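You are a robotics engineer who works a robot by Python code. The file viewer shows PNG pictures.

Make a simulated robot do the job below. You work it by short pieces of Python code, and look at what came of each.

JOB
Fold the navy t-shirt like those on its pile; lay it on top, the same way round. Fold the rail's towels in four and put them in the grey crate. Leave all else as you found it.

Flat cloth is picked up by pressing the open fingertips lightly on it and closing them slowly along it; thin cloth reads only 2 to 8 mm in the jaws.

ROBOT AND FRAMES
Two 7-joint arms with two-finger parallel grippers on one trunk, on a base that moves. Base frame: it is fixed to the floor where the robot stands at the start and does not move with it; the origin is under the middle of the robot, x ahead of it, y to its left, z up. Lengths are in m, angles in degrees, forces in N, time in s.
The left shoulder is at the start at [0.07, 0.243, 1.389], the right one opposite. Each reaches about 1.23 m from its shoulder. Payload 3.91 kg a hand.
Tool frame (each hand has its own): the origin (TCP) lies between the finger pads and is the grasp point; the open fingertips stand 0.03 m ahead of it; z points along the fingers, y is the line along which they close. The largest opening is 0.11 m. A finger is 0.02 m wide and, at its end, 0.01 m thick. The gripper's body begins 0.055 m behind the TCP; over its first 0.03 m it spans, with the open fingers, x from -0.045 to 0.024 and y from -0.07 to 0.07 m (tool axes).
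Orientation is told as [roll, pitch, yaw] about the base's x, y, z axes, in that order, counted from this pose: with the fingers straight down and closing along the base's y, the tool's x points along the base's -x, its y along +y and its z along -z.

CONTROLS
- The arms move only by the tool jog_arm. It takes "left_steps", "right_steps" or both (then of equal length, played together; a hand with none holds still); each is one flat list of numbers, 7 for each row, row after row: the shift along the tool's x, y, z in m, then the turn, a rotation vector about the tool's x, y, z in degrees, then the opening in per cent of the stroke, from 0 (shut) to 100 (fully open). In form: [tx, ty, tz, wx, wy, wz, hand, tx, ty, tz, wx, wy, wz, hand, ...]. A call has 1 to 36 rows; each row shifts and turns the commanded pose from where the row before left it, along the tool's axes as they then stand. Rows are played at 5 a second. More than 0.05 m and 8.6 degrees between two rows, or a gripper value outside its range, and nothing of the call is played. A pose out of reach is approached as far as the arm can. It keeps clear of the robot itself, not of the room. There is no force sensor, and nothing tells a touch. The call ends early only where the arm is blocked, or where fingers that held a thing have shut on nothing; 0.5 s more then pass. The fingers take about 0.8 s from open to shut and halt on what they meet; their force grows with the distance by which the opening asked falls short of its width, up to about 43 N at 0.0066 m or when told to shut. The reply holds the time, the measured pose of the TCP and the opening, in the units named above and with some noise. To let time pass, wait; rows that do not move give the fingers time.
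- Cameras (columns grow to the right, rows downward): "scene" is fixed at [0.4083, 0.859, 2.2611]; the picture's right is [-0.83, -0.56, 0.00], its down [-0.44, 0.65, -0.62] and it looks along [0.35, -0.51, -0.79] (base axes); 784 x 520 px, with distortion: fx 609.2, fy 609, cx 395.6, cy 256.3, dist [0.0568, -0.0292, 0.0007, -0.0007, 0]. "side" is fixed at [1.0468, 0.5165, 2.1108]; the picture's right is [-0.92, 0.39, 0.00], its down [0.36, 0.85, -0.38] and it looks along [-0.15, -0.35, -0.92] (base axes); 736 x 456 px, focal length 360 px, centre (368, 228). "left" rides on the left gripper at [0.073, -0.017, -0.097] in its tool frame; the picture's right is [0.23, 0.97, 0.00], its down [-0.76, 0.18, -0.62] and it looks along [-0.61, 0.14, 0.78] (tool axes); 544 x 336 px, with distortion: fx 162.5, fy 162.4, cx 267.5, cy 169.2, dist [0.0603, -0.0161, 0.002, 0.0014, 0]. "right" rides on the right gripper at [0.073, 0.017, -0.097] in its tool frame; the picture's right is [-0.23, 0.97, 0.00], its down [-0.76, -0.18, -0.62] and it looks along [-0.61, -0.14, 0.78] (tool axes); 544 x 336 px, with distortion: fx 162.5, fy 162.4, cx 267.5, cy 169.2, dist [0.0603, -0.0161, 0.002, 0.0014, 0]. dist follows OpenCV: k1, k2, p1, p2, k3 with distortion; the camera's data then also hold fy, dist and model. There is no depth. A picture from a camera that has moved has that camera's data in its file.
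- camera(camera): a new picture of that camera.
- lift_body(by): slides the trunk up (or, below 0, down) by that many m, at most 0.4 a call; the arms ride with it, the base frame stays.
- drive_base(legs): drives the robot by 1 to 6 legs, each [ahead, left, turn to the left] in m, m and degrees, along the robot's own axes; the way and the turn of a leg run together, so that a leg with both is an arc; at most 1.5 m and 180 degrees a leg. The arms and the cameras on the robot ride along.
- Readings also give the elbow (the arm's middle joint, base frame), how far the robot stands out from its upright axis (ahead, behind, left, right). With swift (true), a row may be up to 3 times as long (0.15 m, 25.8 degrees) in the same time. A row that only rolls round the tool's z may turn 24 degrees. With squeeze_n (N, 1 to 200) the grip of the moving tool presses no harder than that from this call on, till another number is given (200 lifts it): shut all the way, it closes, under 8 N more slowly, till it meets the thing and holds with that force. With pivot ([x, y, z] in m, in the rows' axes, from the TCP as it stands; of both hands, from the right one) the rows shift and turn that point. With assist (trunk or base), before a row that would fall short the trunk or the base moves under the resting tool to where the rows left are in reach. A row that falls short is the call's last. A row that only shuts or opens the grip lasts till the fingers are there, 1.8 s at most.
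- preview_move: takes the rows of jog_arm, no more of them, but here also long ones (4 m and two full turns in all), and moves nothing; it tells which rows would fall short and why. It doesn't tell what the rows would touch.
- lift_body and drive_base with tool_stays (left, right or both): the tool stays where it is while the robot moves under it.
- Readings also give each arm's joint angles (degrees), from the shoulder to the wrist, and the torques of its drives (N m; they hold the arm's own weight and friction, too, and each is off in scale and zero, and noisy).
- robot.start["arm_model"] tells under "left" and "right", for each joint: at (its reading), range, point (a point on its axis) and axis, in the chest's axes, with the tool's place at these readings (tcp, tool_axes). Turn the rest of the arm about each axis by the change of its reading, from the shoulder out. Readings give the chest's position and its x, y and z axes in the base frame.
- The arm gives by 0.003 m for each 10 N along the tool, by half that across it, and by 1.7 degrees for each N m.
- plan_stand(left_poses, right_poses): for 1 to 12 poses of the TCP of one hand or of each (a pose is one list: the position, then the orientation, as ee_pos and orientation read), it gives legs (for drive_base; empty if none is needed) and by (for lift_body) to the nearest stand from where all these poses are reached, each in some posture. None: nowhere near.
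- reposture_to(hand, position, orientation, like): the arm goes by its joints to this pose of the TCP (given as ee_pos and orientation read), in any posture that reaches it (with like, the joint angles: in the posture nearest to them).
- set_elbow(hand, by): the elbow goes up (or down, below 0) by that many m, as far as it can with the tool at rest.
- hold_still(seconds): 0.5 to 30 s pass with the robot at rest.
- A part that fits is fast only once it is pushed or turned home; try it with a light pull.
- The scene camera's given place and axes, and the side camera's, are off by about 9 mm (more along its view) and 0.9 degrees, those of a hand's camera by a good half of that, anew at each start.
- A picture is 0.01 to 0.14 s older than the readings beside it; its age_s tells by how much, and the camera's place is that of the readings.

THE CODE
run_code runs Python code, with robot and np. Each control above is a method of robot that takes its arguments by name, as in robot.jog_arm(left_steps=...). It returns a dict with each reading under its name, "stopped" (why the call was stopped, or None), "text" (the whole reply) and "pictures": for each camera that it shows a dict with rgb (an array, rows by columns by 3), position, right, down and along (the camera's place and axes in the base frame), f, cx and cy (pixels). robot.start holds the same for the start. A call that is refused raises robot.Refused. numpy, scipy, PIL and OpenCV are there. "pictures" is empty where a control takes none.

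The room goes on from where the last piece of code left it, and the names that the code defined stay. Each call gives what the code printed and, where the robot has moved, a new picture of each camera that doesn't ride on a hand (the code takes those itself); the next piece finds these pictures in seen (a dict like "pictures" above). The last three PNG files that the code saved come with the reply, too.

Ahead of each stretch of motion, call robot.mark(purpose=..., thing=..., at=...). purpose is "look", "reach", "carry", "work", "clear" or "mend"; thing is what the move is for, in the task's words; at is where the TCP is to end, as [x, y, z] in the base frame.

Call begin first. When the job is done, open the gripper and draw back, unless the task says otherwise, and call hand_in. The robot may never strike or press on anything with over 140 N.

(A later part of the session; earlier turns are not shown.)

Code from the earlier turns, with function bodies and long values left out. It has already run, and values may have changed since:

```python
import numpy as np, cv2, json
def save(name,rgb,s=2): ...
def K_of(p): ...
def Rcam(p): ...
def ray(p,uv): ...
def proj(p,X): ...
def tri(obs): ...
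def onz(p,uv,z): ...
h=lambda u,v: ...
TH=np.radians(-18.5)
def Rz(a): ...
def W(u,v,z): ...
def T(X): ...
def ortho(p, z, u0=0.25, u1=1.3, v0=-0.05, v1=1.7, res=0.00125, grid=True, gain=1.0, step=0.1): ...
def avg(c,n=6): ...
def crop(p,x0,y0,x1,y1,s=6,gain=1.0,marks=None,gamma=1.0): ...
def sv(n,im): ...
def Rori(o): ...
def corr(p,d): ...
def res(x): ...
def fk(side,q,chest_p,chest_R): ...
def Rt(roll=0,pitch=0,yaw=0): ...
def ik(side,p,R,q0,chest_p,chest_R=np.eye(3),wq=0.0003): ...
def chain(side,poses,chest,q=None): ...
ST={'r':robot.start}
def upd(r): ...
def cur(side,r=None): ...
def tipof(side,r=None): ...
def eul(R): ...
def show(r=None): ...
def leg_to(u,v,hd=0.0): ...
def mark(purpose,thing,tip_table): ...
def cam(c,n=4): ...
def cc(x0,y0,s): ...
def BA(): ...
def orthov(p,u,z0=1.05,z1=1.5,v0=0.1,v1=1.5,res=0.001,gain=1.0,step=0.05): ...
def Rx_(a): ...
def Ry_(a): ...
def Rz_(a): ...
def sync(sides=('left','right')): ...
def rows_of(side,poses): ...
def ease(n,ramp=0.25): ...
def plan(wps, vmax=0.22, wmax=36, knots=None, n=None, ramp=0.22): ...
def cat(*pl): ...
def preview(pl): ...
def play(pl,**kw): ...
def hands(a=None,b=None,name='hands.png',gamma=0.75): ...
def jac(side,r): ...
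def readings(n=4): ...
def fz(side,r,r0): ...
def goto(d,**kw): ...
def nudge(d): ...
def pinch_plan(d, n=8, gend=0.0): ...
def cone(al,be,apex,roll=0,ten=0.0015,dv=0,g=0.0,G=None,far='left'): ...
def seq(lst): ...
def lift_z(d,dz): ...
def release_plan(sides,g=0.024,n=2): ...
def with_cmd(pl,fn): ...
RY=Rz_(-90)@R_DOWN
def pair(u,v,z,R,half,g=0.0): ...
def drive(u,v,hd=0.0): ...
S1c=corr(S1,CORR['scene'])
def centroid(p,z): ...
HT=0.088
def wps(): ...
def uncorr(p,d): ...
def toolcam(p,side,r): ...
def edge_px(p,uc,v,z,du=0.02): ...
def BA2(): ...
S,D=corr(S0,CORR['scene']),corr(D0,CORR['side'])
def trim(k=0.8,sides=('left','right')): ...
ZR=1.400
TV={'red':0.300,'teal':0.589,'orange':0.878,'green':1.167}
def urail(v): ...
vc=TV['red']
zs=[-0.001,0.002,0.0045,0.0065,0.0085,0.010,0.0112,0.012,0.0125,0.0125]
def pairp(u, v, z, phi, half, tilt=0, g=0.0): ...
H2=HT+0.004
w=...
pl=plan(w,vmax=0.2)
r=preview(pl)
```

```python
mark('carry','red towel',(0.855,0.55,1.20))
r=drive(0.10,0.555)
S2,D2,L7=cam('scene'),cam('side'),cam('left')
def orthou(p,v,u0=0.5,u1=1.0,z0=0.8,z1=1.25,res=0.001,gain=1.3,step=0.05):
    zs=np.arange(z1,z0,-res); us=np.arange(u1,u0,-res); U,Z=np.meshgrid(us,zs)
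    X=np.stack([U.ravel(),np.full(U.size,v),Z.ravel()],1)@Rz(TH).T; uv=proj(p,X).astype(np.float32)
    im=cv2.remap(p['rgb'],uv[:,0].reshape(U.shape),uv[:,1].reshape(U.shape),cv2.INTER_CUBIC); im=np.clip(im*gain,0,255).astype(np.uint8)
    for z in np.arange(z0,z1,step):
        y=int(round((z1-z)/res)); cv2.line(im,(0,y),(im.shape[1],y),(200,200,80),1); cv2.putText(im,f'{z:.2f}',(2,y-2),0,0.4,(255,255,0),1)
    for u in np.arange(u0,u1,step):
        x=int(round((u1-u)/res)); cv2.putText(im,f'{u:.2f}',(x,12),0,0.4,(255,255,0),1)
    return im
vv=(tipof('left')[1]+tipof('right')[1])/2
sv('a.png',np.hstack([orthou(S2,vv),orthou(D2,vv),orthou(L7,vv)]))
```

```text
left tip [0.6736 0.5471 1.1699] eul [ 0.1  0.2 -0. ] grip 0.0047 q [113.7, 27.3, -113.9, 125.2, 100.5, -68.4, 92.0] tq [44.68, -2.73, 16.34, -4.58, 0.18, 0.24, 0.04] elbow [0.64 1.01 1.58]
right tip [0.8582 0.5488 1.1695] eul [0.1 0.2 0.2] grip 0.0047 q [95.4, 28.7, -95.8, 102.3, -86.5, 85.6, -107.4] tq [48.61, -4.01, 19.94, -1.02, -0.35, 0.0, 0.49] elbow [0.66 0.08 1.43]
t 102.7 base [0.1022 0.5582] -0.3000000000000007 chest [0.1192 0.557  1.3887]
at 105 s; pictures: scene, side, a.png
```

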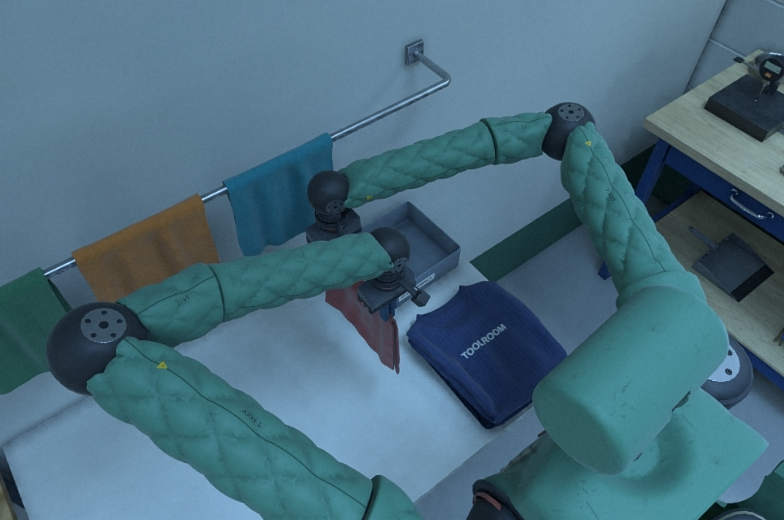

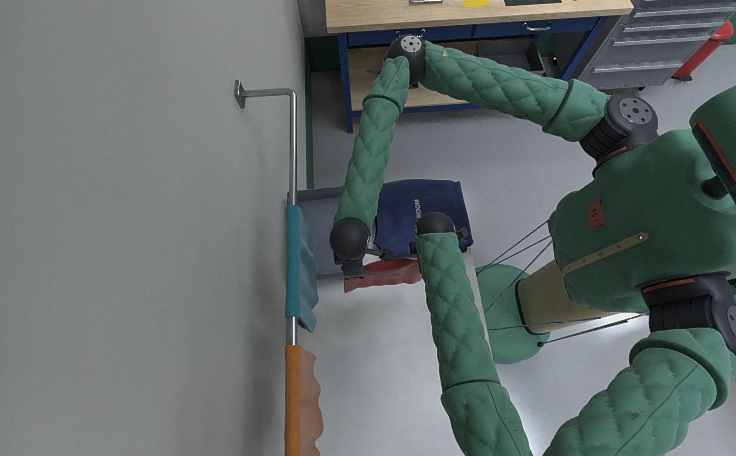

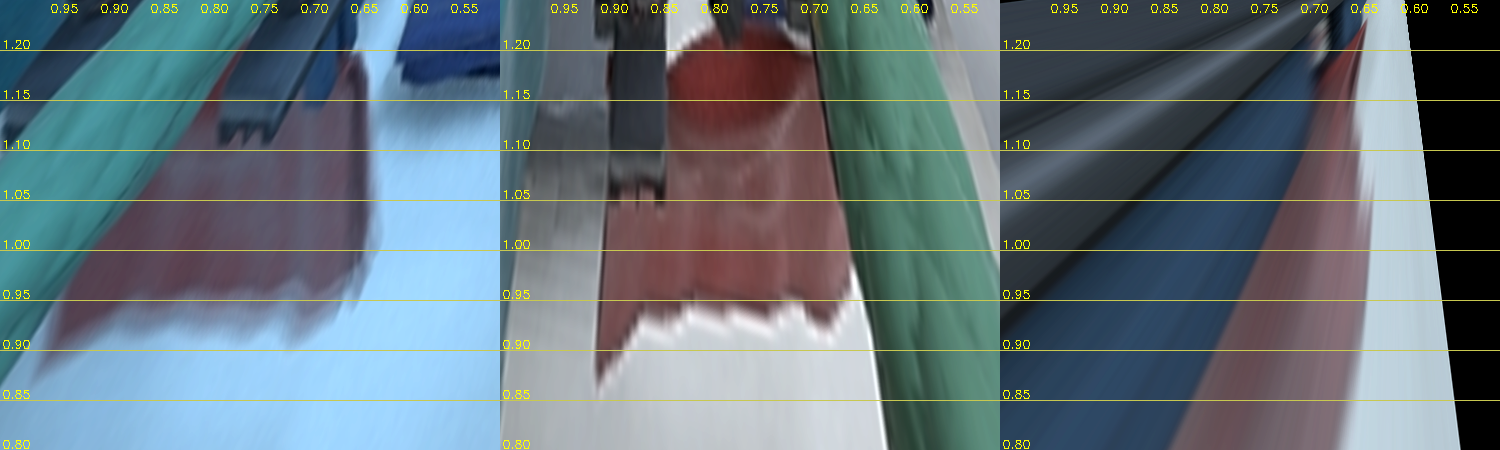

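```python
UW=0.72
def lay_table(v0,half,u=UW,zs=0.0):
    path=[(v0,1.075,0),(v0+0.006,1.036,0),(v0+0.045,1.022,3),(v0+0.10,0.985,8),(v0+0.16,0.917,15),(v0+0.21,0.862,21),(v0+0.25,0.838,25)]
    return [pairp(u,v,z,90,half,t) for v,z,t in path]
def to_second(vend,vmid,half,u=UW):
    return plan(seq([pairp(u,vend+0.024,0.878,90,half,22,0.028),pairp(u,(vend+vmid)/2+0.01,0.90,48,half,8,0.045),pairp(u,vmid,0.862,0,0.085,0,0.058)]),vmax=0.18)
p1=plan(seq(lay_table(0.53,H2)),vmax=0.14)
p1=with_cmd(p1,lambda:release_plan(['left','right'],g=0.026,n=3))
pl=with_cmd(p1,lambda:to_second(0.78,0.685,H2)); print(len(p1['left']),len(pl['left'])); r=preview(pl)
if 'every row' in r['text']:
    mark('work','red towel',(UW+H2,0.79,0.865))
    play(p1)
    mark('reach','red towel',(UW,0.60,0.892))
    play({s:pl[s][len(p1[s]):] for s in pl})
    L7,R7=cam('left'),cam('right'); hands(L7,R7)
    S2,D2=cam('scene'),cam('side')
    sv('a.png',np.hstack([ortho(p,0.826,0.53,0.92,0.48,0.88,0.001,step=0.05,gain=1.3) for p in (S2,D2,L7,R7)]))
```

```text
23 38
every row is in reach
left tip [0.6275 0.7802 0.8378] err mm [-0.5  0.2 -0.2] rot err 0.2 grip 0.0257 elbow [0.45 1.26 1.32]
right tip [0.8118 0.7785 0.838 ] err mm [-0.2 -1.5  0. ] rot err 0.1 grip 0.0257 elbow [0.68 0.43 1.25]
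left tip [0.7197 0.7703 0.8623] err mm [-0.3  0.3  0.3] rot err 0.1 grip 0.0577 elbow [0.57 1.17 1.36]
right tip [0.7197 0.5978 0.8623] err mm [-0.3 -2.2  0.3] rot err 0.3 grip 0.0577 elbow [0.65 0.12 1.22]
at 114 s; pictures: scene, side, hands.png, a.png
```

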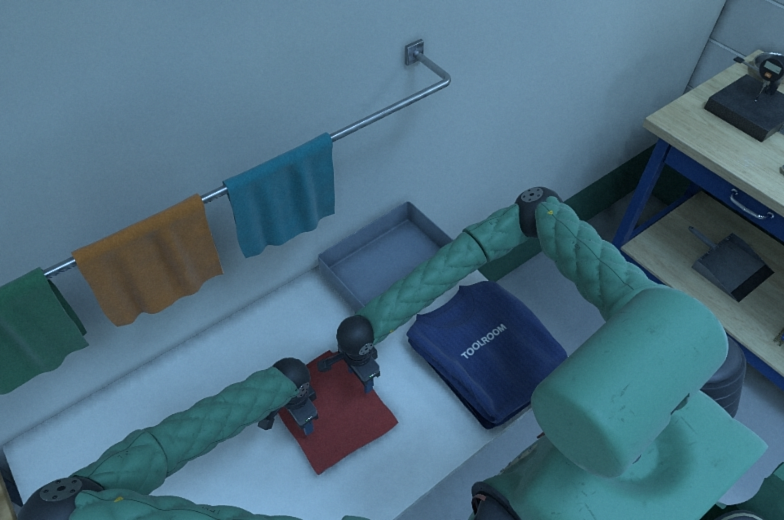

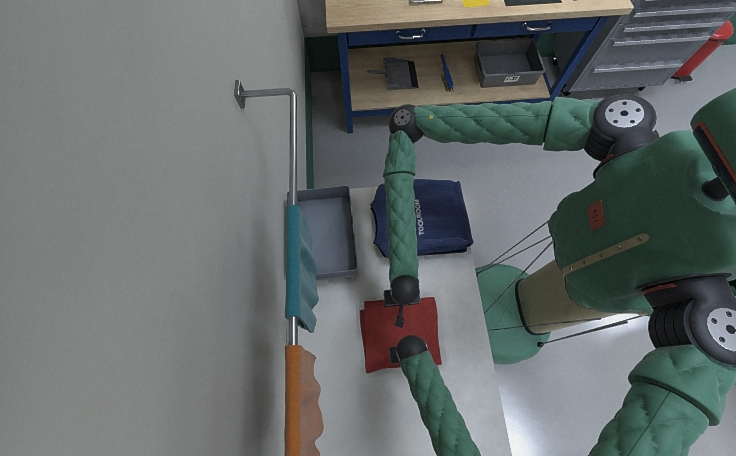

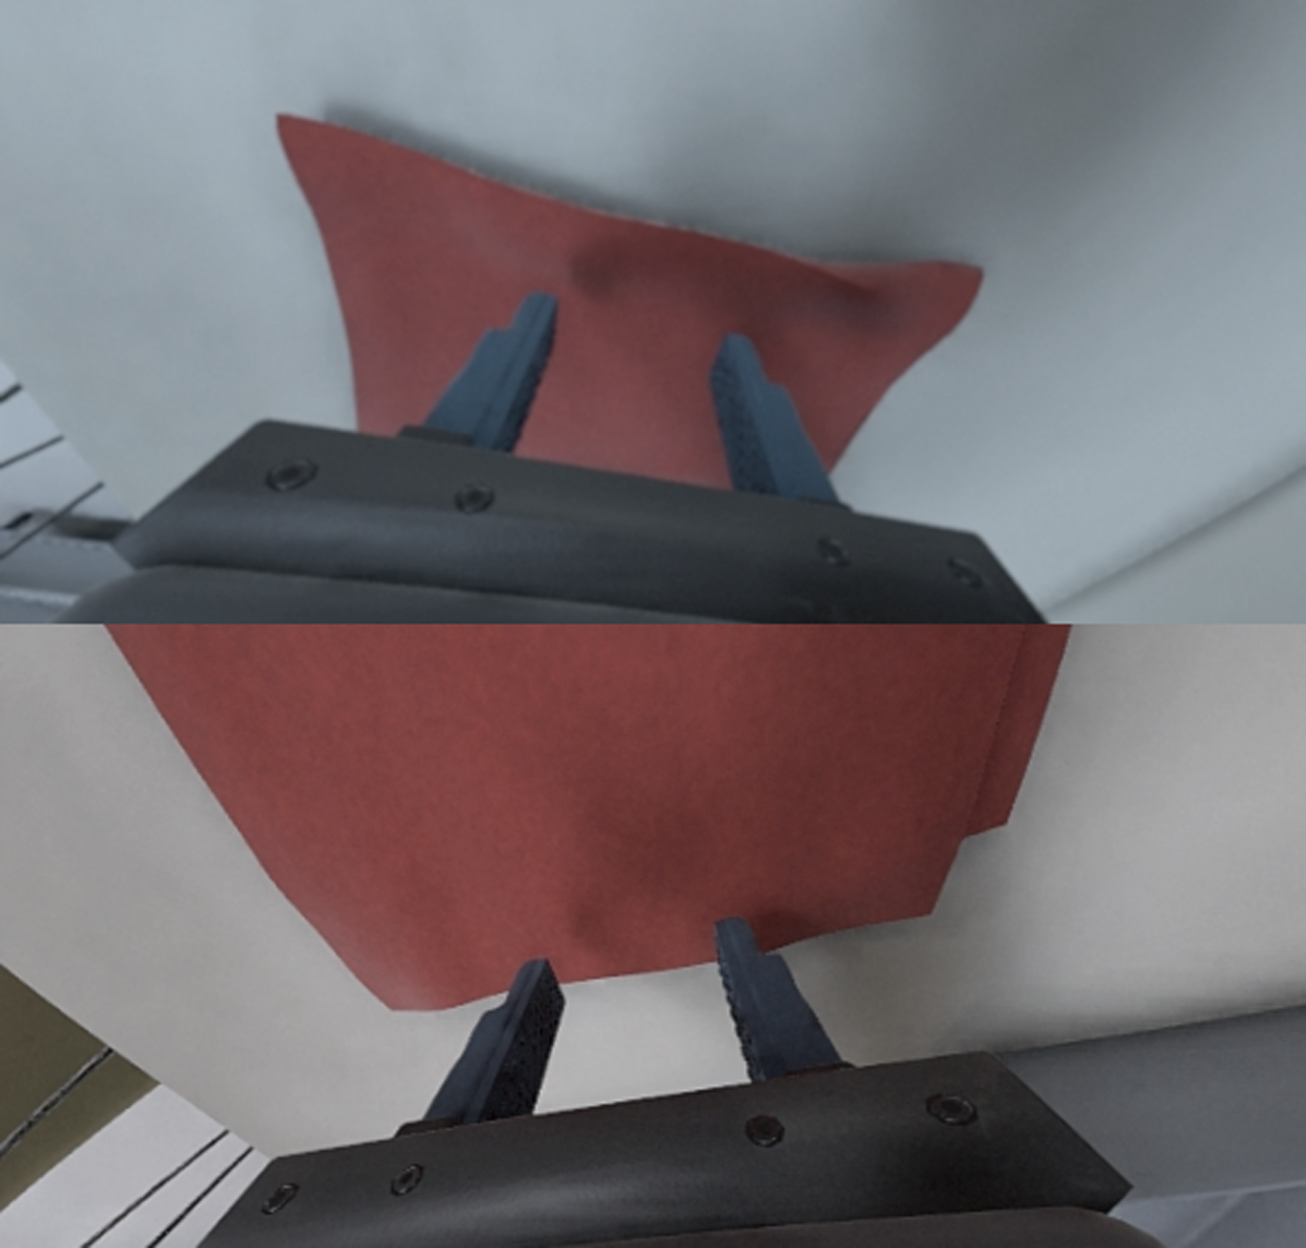

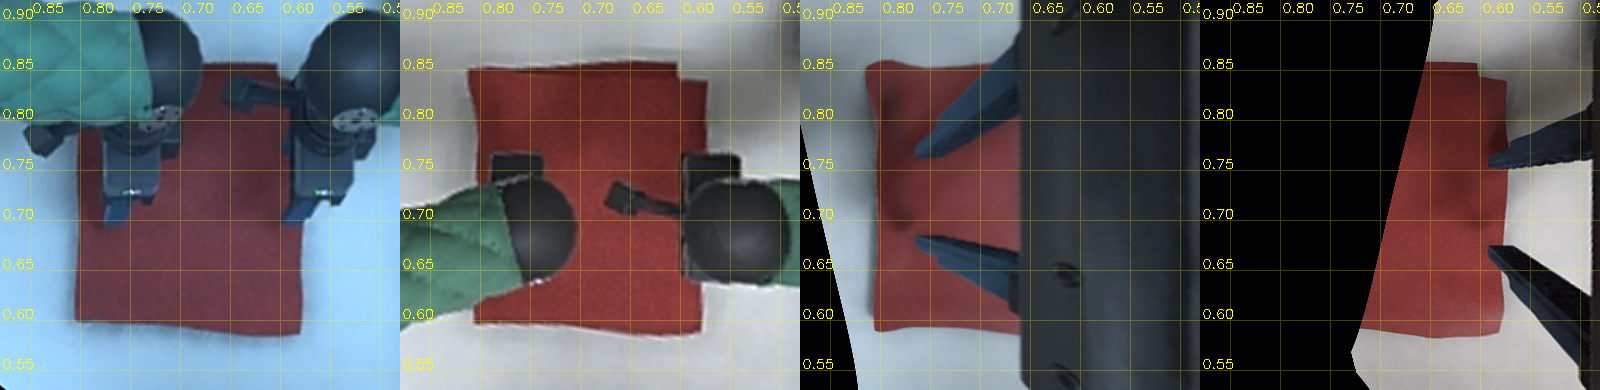

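```python
trim()
def pinch2(l,r_,z=0.8233,g=0.058):
    p1=plan({'left':[((l[0],l[1],z+0.012),RY,g),((l[0],l[1],z),RY,g)],'right':[((r_[0],r_[1],z+0.012),RY,g),((r_[0],r_[1],z),RY,g)]},vmax=0.06)
    p1=cat(p1,{s:[p1[s][-1]] for s in p1})
    return with_cmd(p1,lambda:pinch_plan({'left':(0,0,0),'right':(0,0,0)}))
pl=pinch2((0.724,0.775),(0.722,0.620)); r=preview(pl)
if 'every row' in r['text']:
    mark('work','red towel',(0.722,0.62,0.853))
    r0=ST['r']; r=play(pl); print([fz(s,r,r0) for s in ('left','right')]); hands()
    S2,D2=cam('scene'),cam('side')
    sv('a.png',np.hstack([ortho(p,0.826,0.53,0.92,0.48,0.88,0.0007,step=0.05,gain=1.3) for p in (S2,D2)]))
```

```text
every row is in reach
left tip [0.7233 0.774  0.8265] err mm [-0.7 -1.   3.2] rot err 0.3 grip 0.009 elbow [0.58 1.16 1.34]
right tip [0.7216 0.6204 0.8266] err mm [-0.4  0.4  3.3] rot err 0.3 grip 0.0113 elbow [0.65 0.14 1.2 ]
[8.792456765226277, 6.763171561950231]
at 123 s; pictures: scene, side, hands.png, a.png
```

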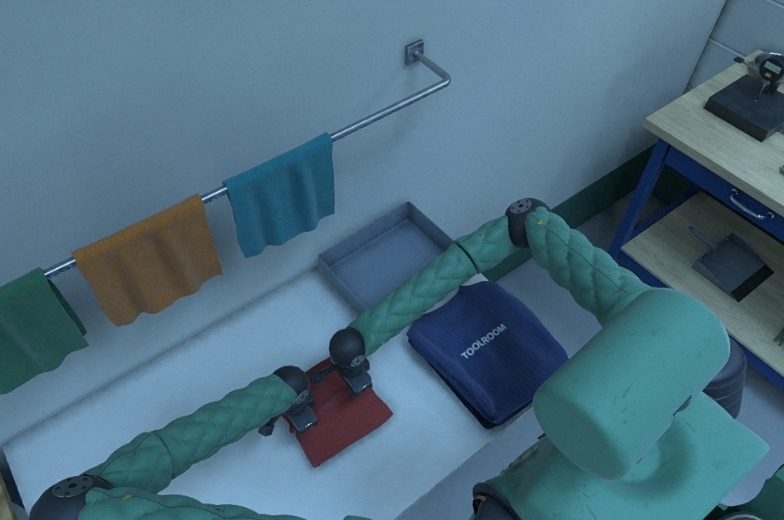

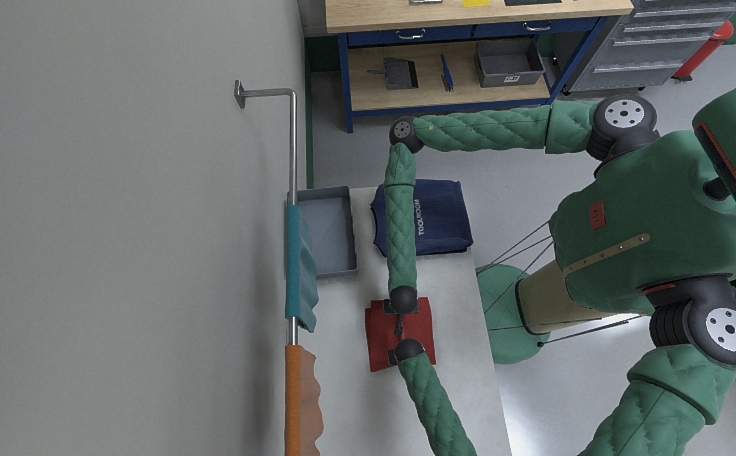

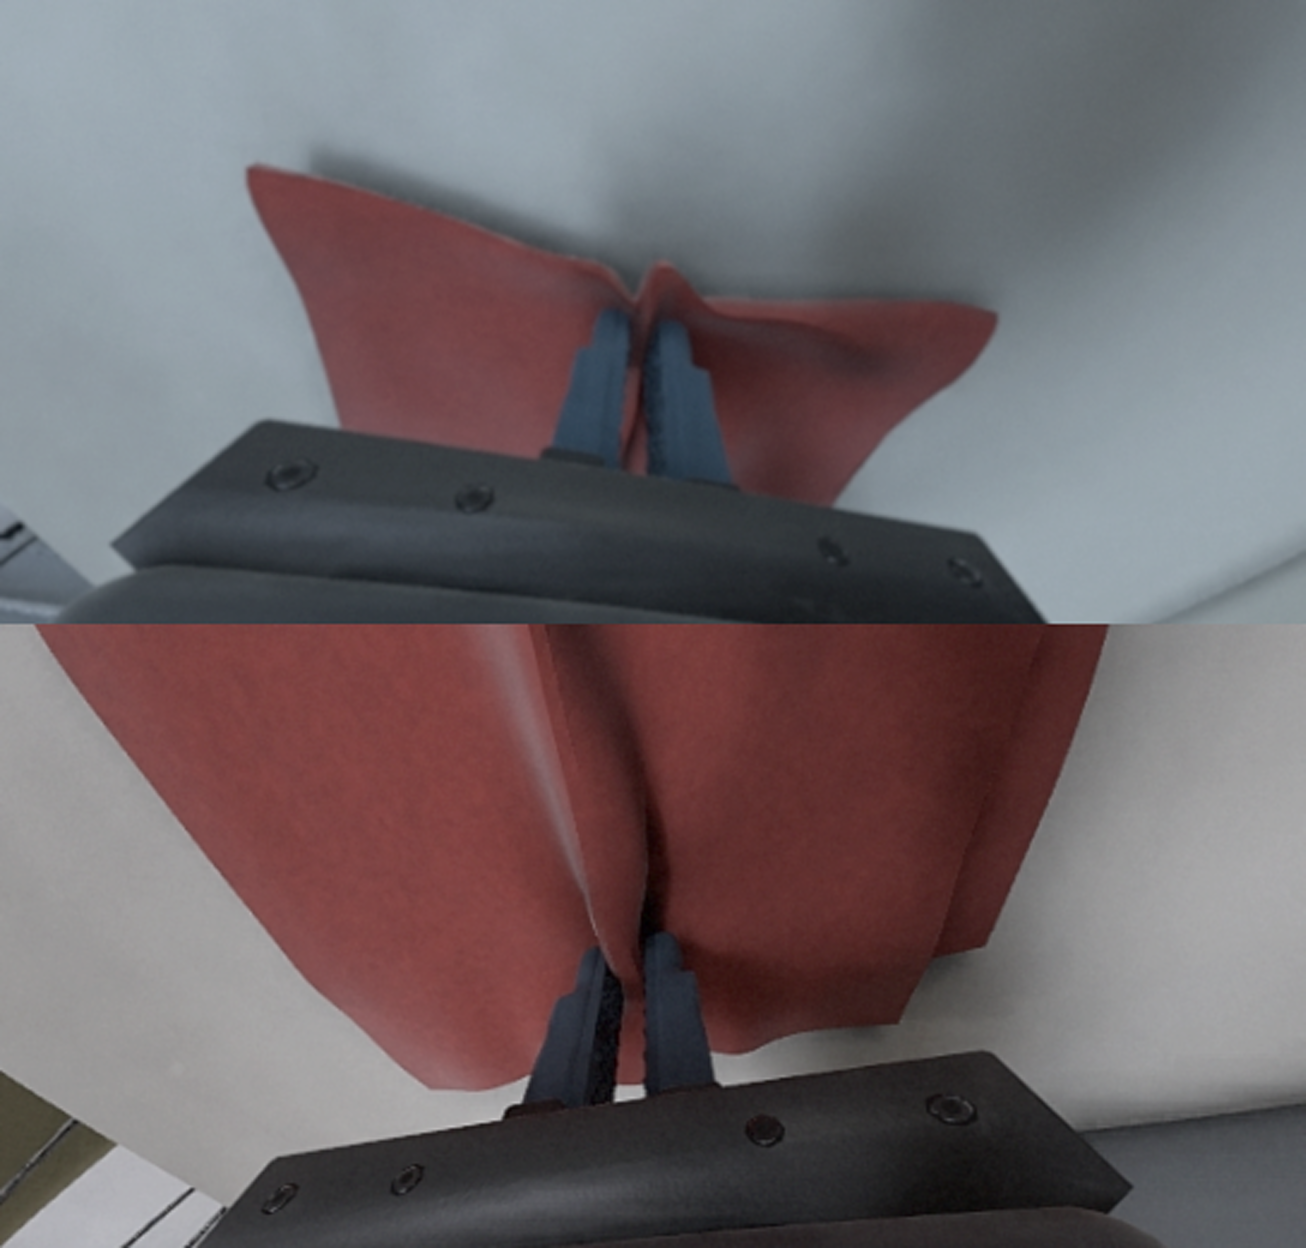

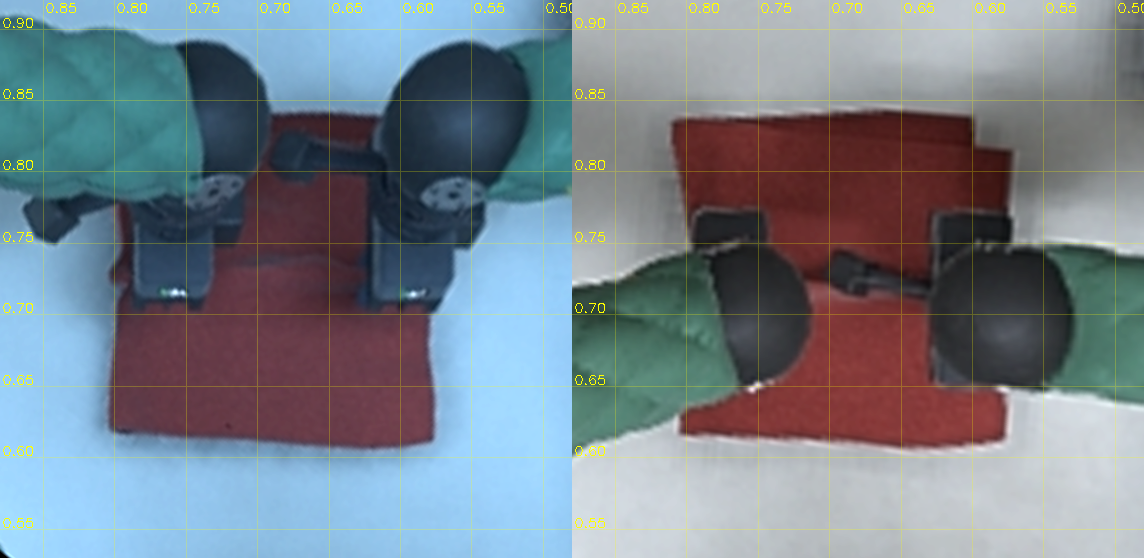

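```python
H3=0.0785
def carry_crate(u0,v0,vc=0.32,half=H3,zend=1.0):
    return [pairp(u,v,z,0,half,t) for u,v,z,t in [(u0,v0,0.87,0),(u0+0.005,v0-0.02,0.975,-2),(0.76,(v0+vc)/2,1.04,-9),(0.86,vc+0.02,1.05,-17),(0.955,vc,1.04,-22),(1.005,vc,zend,-23)]]
pl=plan(seq(carry_crate(0.723,0.6975)),vmax=0.2); print(len(pl['left'])); r=preview(pl)
q=np.array(ST['r']['left_joint angles'],float); ch=T(ST['r']['chest position'])
chain('left',[(t,R) for t,R,g in pl['left'][::-1][::3][::-1]],ch,q)
if 'every row' in r['text']:
    mark('carry','red towel',(0.993,0.32-H3,1.028))
    play(pl); show(); L7,R7=cam('left'),cam('right'); hands(L7,R7)
    S2,D2=cam('scene'),cam('side')
    sv('a.png',np.hstack([crop(S2,290,130,480,340,4,1.3,gamma=0.7),crop(D2,260,120,420,330,4,1.2,gamma=0.7)]))
```

```text
22
every row is in reach
left [0.7237 0.7755 0.8318] err 0.000 [  86.   45. -126.  112.   71.  -56.  -16.] elbow [0.58 1.16 1.34]
left [0.7237 0.7733 0.9074] err 0.000 [  91.   47. -124.  117.   74.  -60.  -16.] elbow [0.56 1.17 1.38]
left [0.732  0.7331 0.9963] err 0.000 [  97.   46. -121.  121.   77.  -65.  -13.] elbow [0.57 1.16 1.43]
left [0.7531 0.6144 1.0361] err 0.000 [  98.   34. -116.  119.   77.  -67.   -3.] elbow [0.64 1.07 1.44]
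left [0.7933 0.5004 1.0465] err 0.000 [  97.   21. -113.  110.   76.  -69.    2.] elbow [0.69 0.96 1.44]
left [0.8632 0.4171 1.05  ] err 0.000 [  96.   12. -112.   97.   75.  -68.    0.] elbow [0.71 0.88 1.44]
left [0.9675 0.3985 1.0351] err 0.000 [  94.    8. -112.   83.   73.  -64.   -7.] elbow [0.71 0.84 1.41]
left [1.005  0.3985 1.    ] err 0.000 [  91.    6. -113.   76.   73.  -61.  -11.] elbow [0.72 0.82 1.39]
left tip [1.0047 0.3948 1.    ] err mm [-0.3 -3.7 -0. ] rot err 0.1 grip 0.0047 elbow [0.72 0.83 1.39]
right tip [1.0044 0.2394 0.9997] err mm [-0.6 -2.1 -0.3] rot err 0.3 grip 0.0082 elbow [ 0.54 -0.08  1.33]
left tip [1.0047 0.3948 1.    ] eul [ 22.9  -0.1 -90. ] grip 0.0047 q [92.0, 7.1, -112.7, 79.2, 71.4, -62.4, -8.5] tq [58.81, 1.45, 16.05, -4.39, -0.33, -0.25, -0.03] elbow [0.72 0.83 1.39]
right tip [1.0044 0.2394 0.9997] eul [ 22.7  -0.1 -89.9] grip 0.0082 q [82.2, 49.9, -97.9, 95.3, -115.7, 61.6, -37.1] tq [44.59, 0.27, 19.77, 0.22, -0.89, -0.19, 0.5] elbow [ 0.54 -0.08  1.33]
t 128.0 base [0.102  0.5579] -0.3000000000000007 chest [0.1208 0.5508 1.3883]
at 129 s; pictures: scene, side, hands.png, a.png
```

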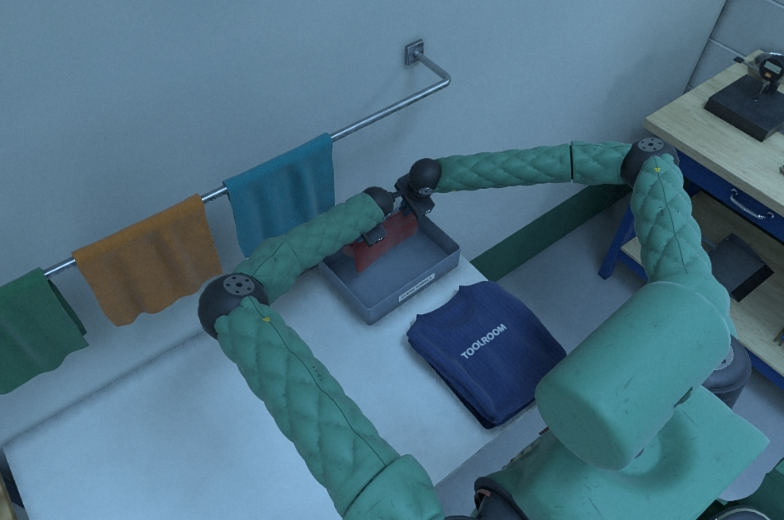

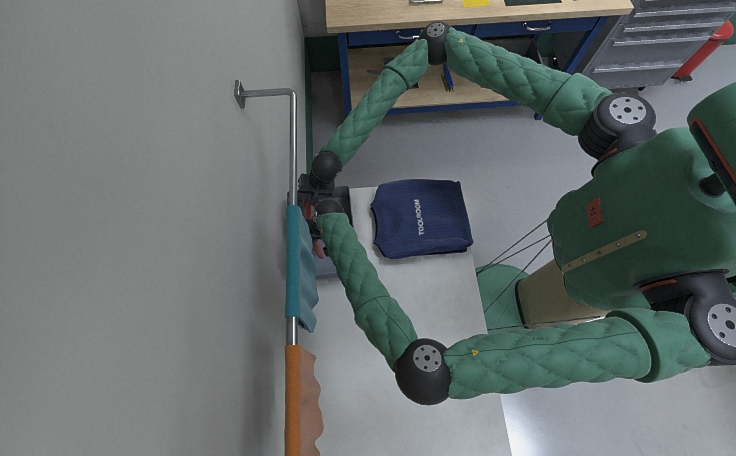

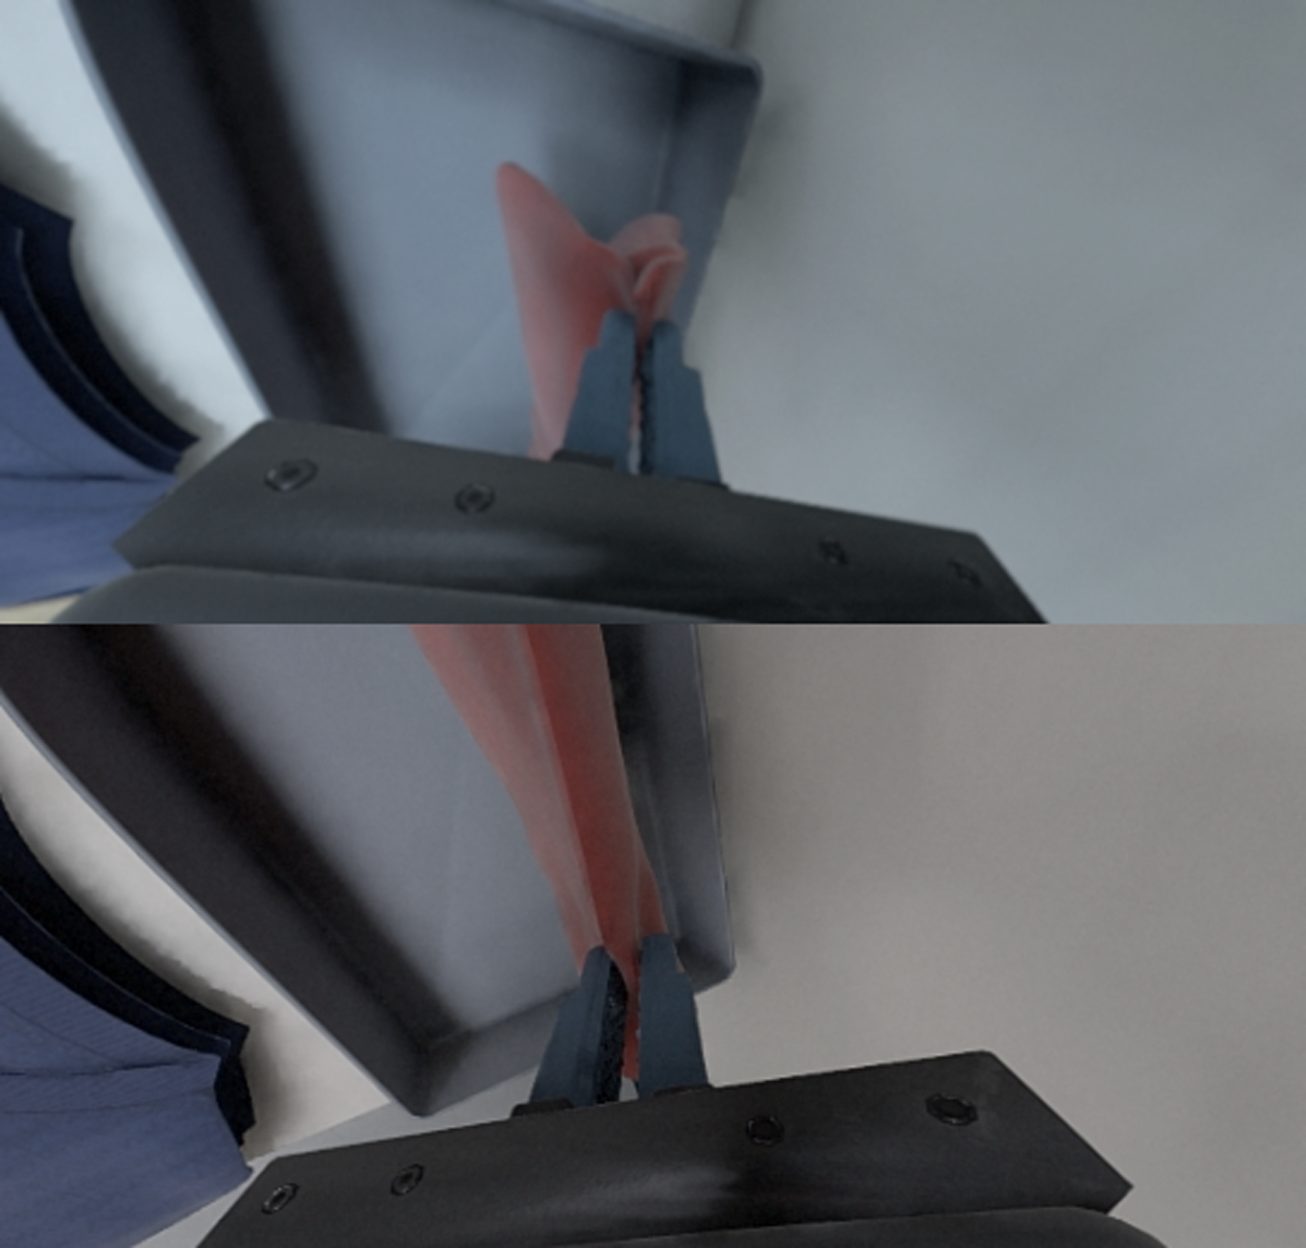

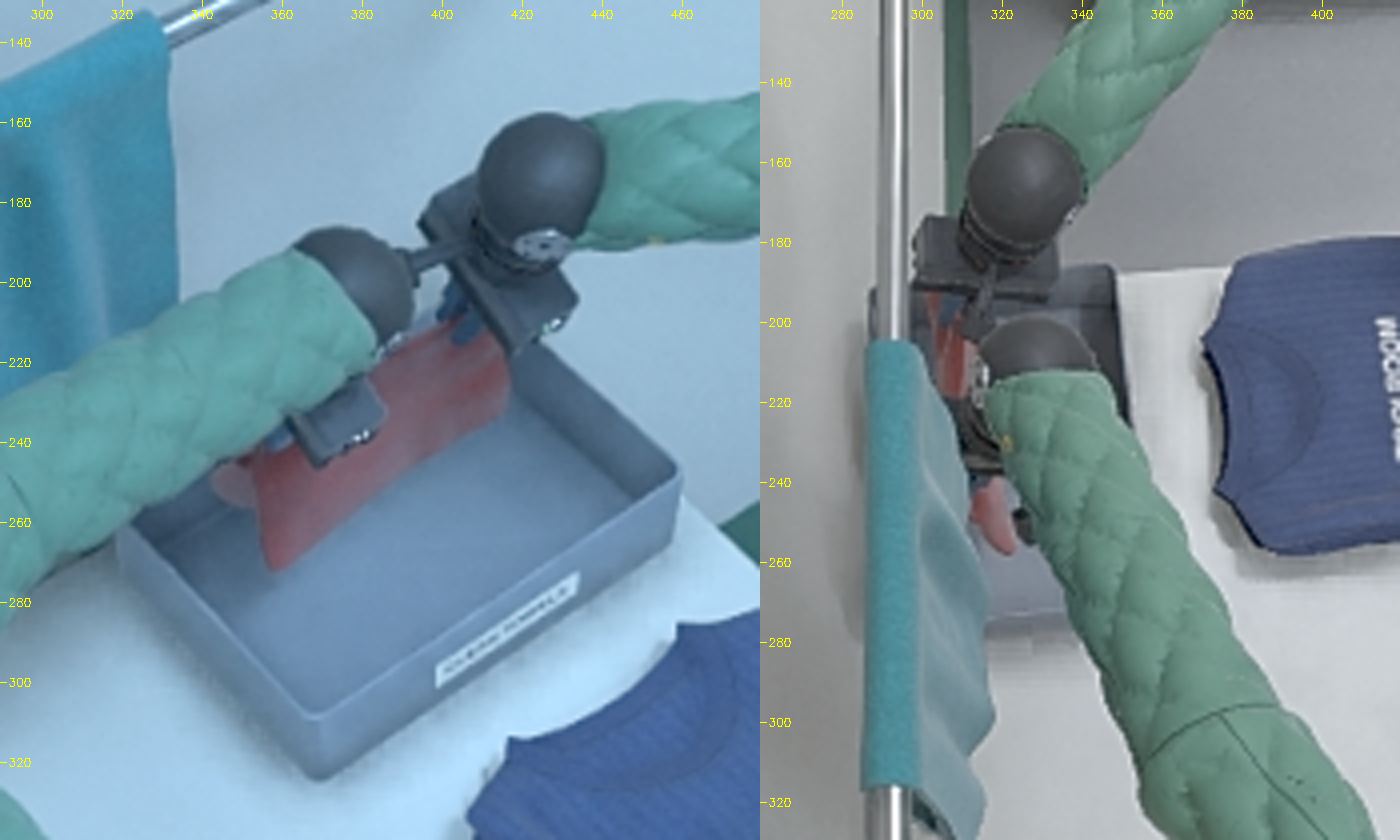

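```python
f=cc(0,0,2.4); g=cc(290,130,4); gd=cc(260,120,4)
X,e=tri([(L7,f(508,164)),(S2,g(275,570)),(D2,gd(248,552))]); print('near corner',T(X),e,T(X)-tipof('left'))
X,e=tri([(L7,f(668,216)),(S2,g(218,492))]); print('far corner',T(X),e)
X,e=tri([(S1c,cc(300,190,5)(541,146)),(L7,f(0,0))]) if False else (None,None)
for z in (0.822,0.826,0.83): print(z,T(onz(S,cc(300,190,5)(541,146),z)),T(onz(S,cc(300,190,5)(148,388),z)))
```

```text
near corner [0.9744 0.4236 0.8974] [0.0034, 0.0017, 0.0028] [-0.0303  0.0289 -0.1026]
far corner [1.0623 0.4128 0.8888] [0.0026, 0.0026]
0.822 [1.0959 0.1502 0.822 ] [1.0873 0.451  0.822 ]
0.826 [1.0931 0.1524 0.826 ] [1.0846 0.4524 0.826 ]
0.83 [1.0904 0.1547 0.83  ] [1.0819 0.4538 0.83  ]
at 129 s; pictures: none, as the robot has not moved
```

```python
def lay_crate(dz=0.0,du=0.0,vc=0.32,half=H3):
    return [pairp(u+du,vc,z+dz,0,half,t) for u,z,t in [(1.038,0.975,-24),(1.044,0.931,-25),(1.005,0.928,-22),(0.963,0.912,-16),(0.933,0.882,-10),(0.915,0.847,-5)]]
pl=plan(seq(lay_crate()),vmax=0.10); print(len(pl['left'])); r=preview(pl)
if 'every row' in r['text']:
    mark('carry','red towel',(0.912,0.32-H3,0.877))
    play(pl); L7,R7=cam('left'),cam('right'); hands(L7,R7)
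    S2,D2=cam('scene'),cam('side')
    sv('a.png',np.hstack([crop(S2,290,150,480,340,4,1.3,gamma=0.7),crop(D2,260,140,420,330,4,1.2,gamma=0.7)]))
```

```text
17
every row is in reach
left tip [0.9148 0.3962 0.8469] err mm [-0.2 -2.3 -0.1] rot err 0.1 grip 0.0047 elbow [0.71 0.82 1.29]
right tip [0.9147 0.2404 0.8476] err mm [-0.3 -1.1  0.6] rot err 0.5 grip 0.0082 elbow [ 0.54 -0.07  1.28]
at 133 s; pictures: scene, side, hands.png, a.png
```

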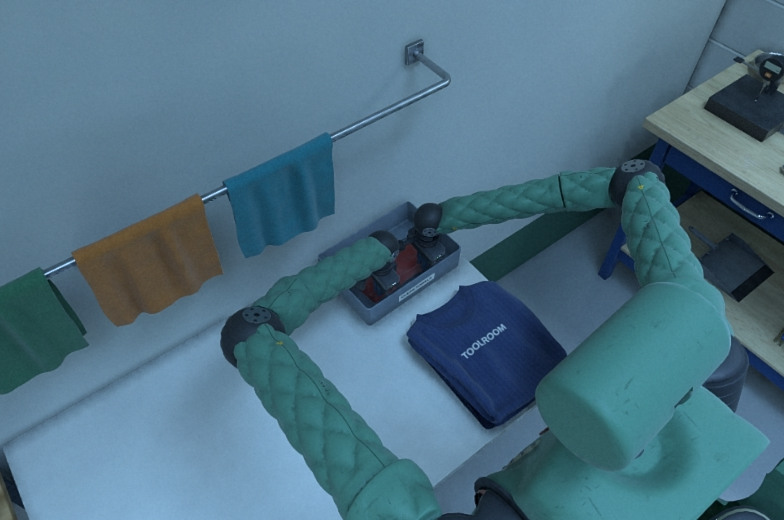

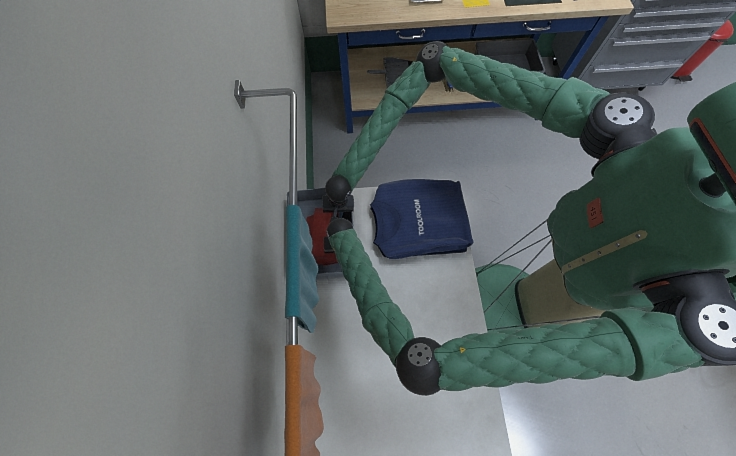

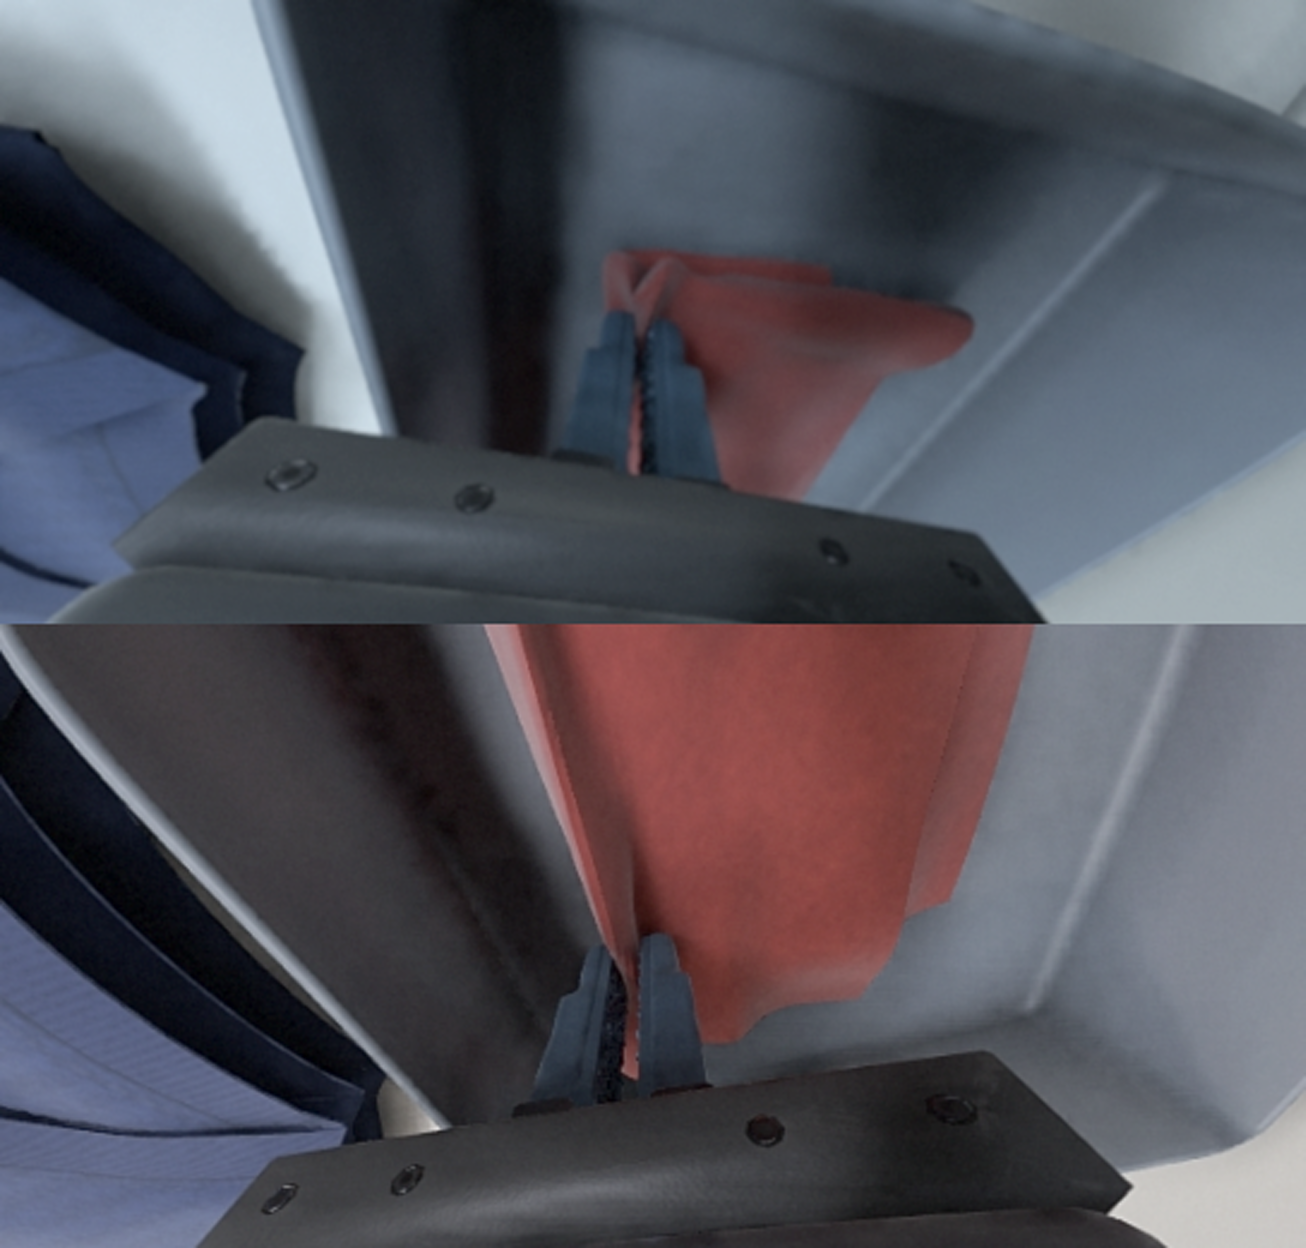

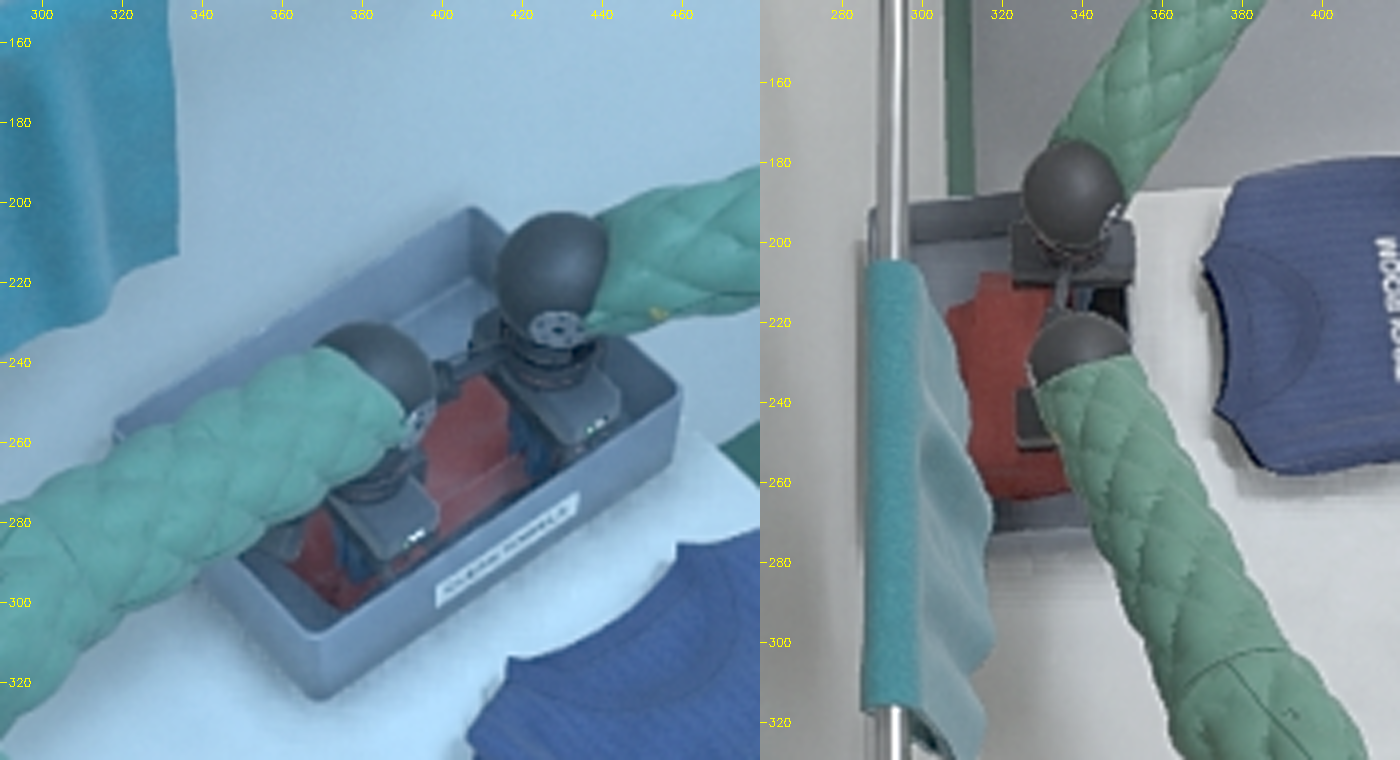

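```python
def to_rail(vt,u0,z0,vc=0.32):
    return plan(seq([pairp(u0-0.005,vc,z0+0.05,0,H3,-3,0.028),pairp(0.865,vc+0.015,z0+0.17,0,0.08,-3,0.036),pairp(0.83,(vc+vt)/2+0.02,1.28,0,0.085,0,0.046),pairp(0.89,vt-0.02,1.465,0,HT,0,0.046),pairp(urail(vt),vt,1.455,0,HT,0,0.046)]),vmax=0.22)
vc=TV['teal']
pl=with_cmd(release_plan(['left','right'],g=0.026,n=3),lambda:to_rail(vc,0.915,0.847)); print(len(pl['left'])); r=preview(pl)
print(np.array([t for t,R,g in pl['left'][-10:]]))
if 'every row' in r['text']:
    mark('reach','teal towel',(urail(vc),vc-HT,1.485))
    play(pl); L7,R7=cam('left'),cam('right'); hands(L7,R7)
    S2,D2=cam('scene'),cam('side')
    sv('a.png',np.hstack([ortho(p,0.84,0.83,1.13,0.1,0.52,0.0007,step=0.05,gain=1.4) for p in (S2,D2,R7)]))
    sv('b.png',np.vstack([ortho(p,1.404,0.94,1.01,0.42,0.82,0.0004,step=0.02,gain=1.3) for p in (L7,R7)]))
```

```text
27
every row is in reach
[[0.8317 0.5751 1.3115]
 [0.838  0.595  1.3555]
 [0.8483 0.6147 1.3993]
 [0.862  0.633  1.4364]
 [0.8782 0.6487 1.46  ]
 [0.8968 0.6603 1.465 ]
 [0.9235 0.6679 1.4639]
 [0.9494 0.6728 1.4611]
 [0.9683 0.6756 1.4576]
 [0.9784 0.677  1.455 ]]
left tip [0.9778 0.677  1.4549] err mm [-0.6 -0.  -0.1] rot err 0.2 grip 0.0456 elbow [0.62 1.03 1.59]
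right tip [0.9771 0.5006 1.4559] err mm [-1.3 -0.4  0.9] rot err 0.2 grip 0.0456 elbow [0.65 0.12 1.57]
at 140 s; pictures: scene, side, hands.png, a.png, b.png
```

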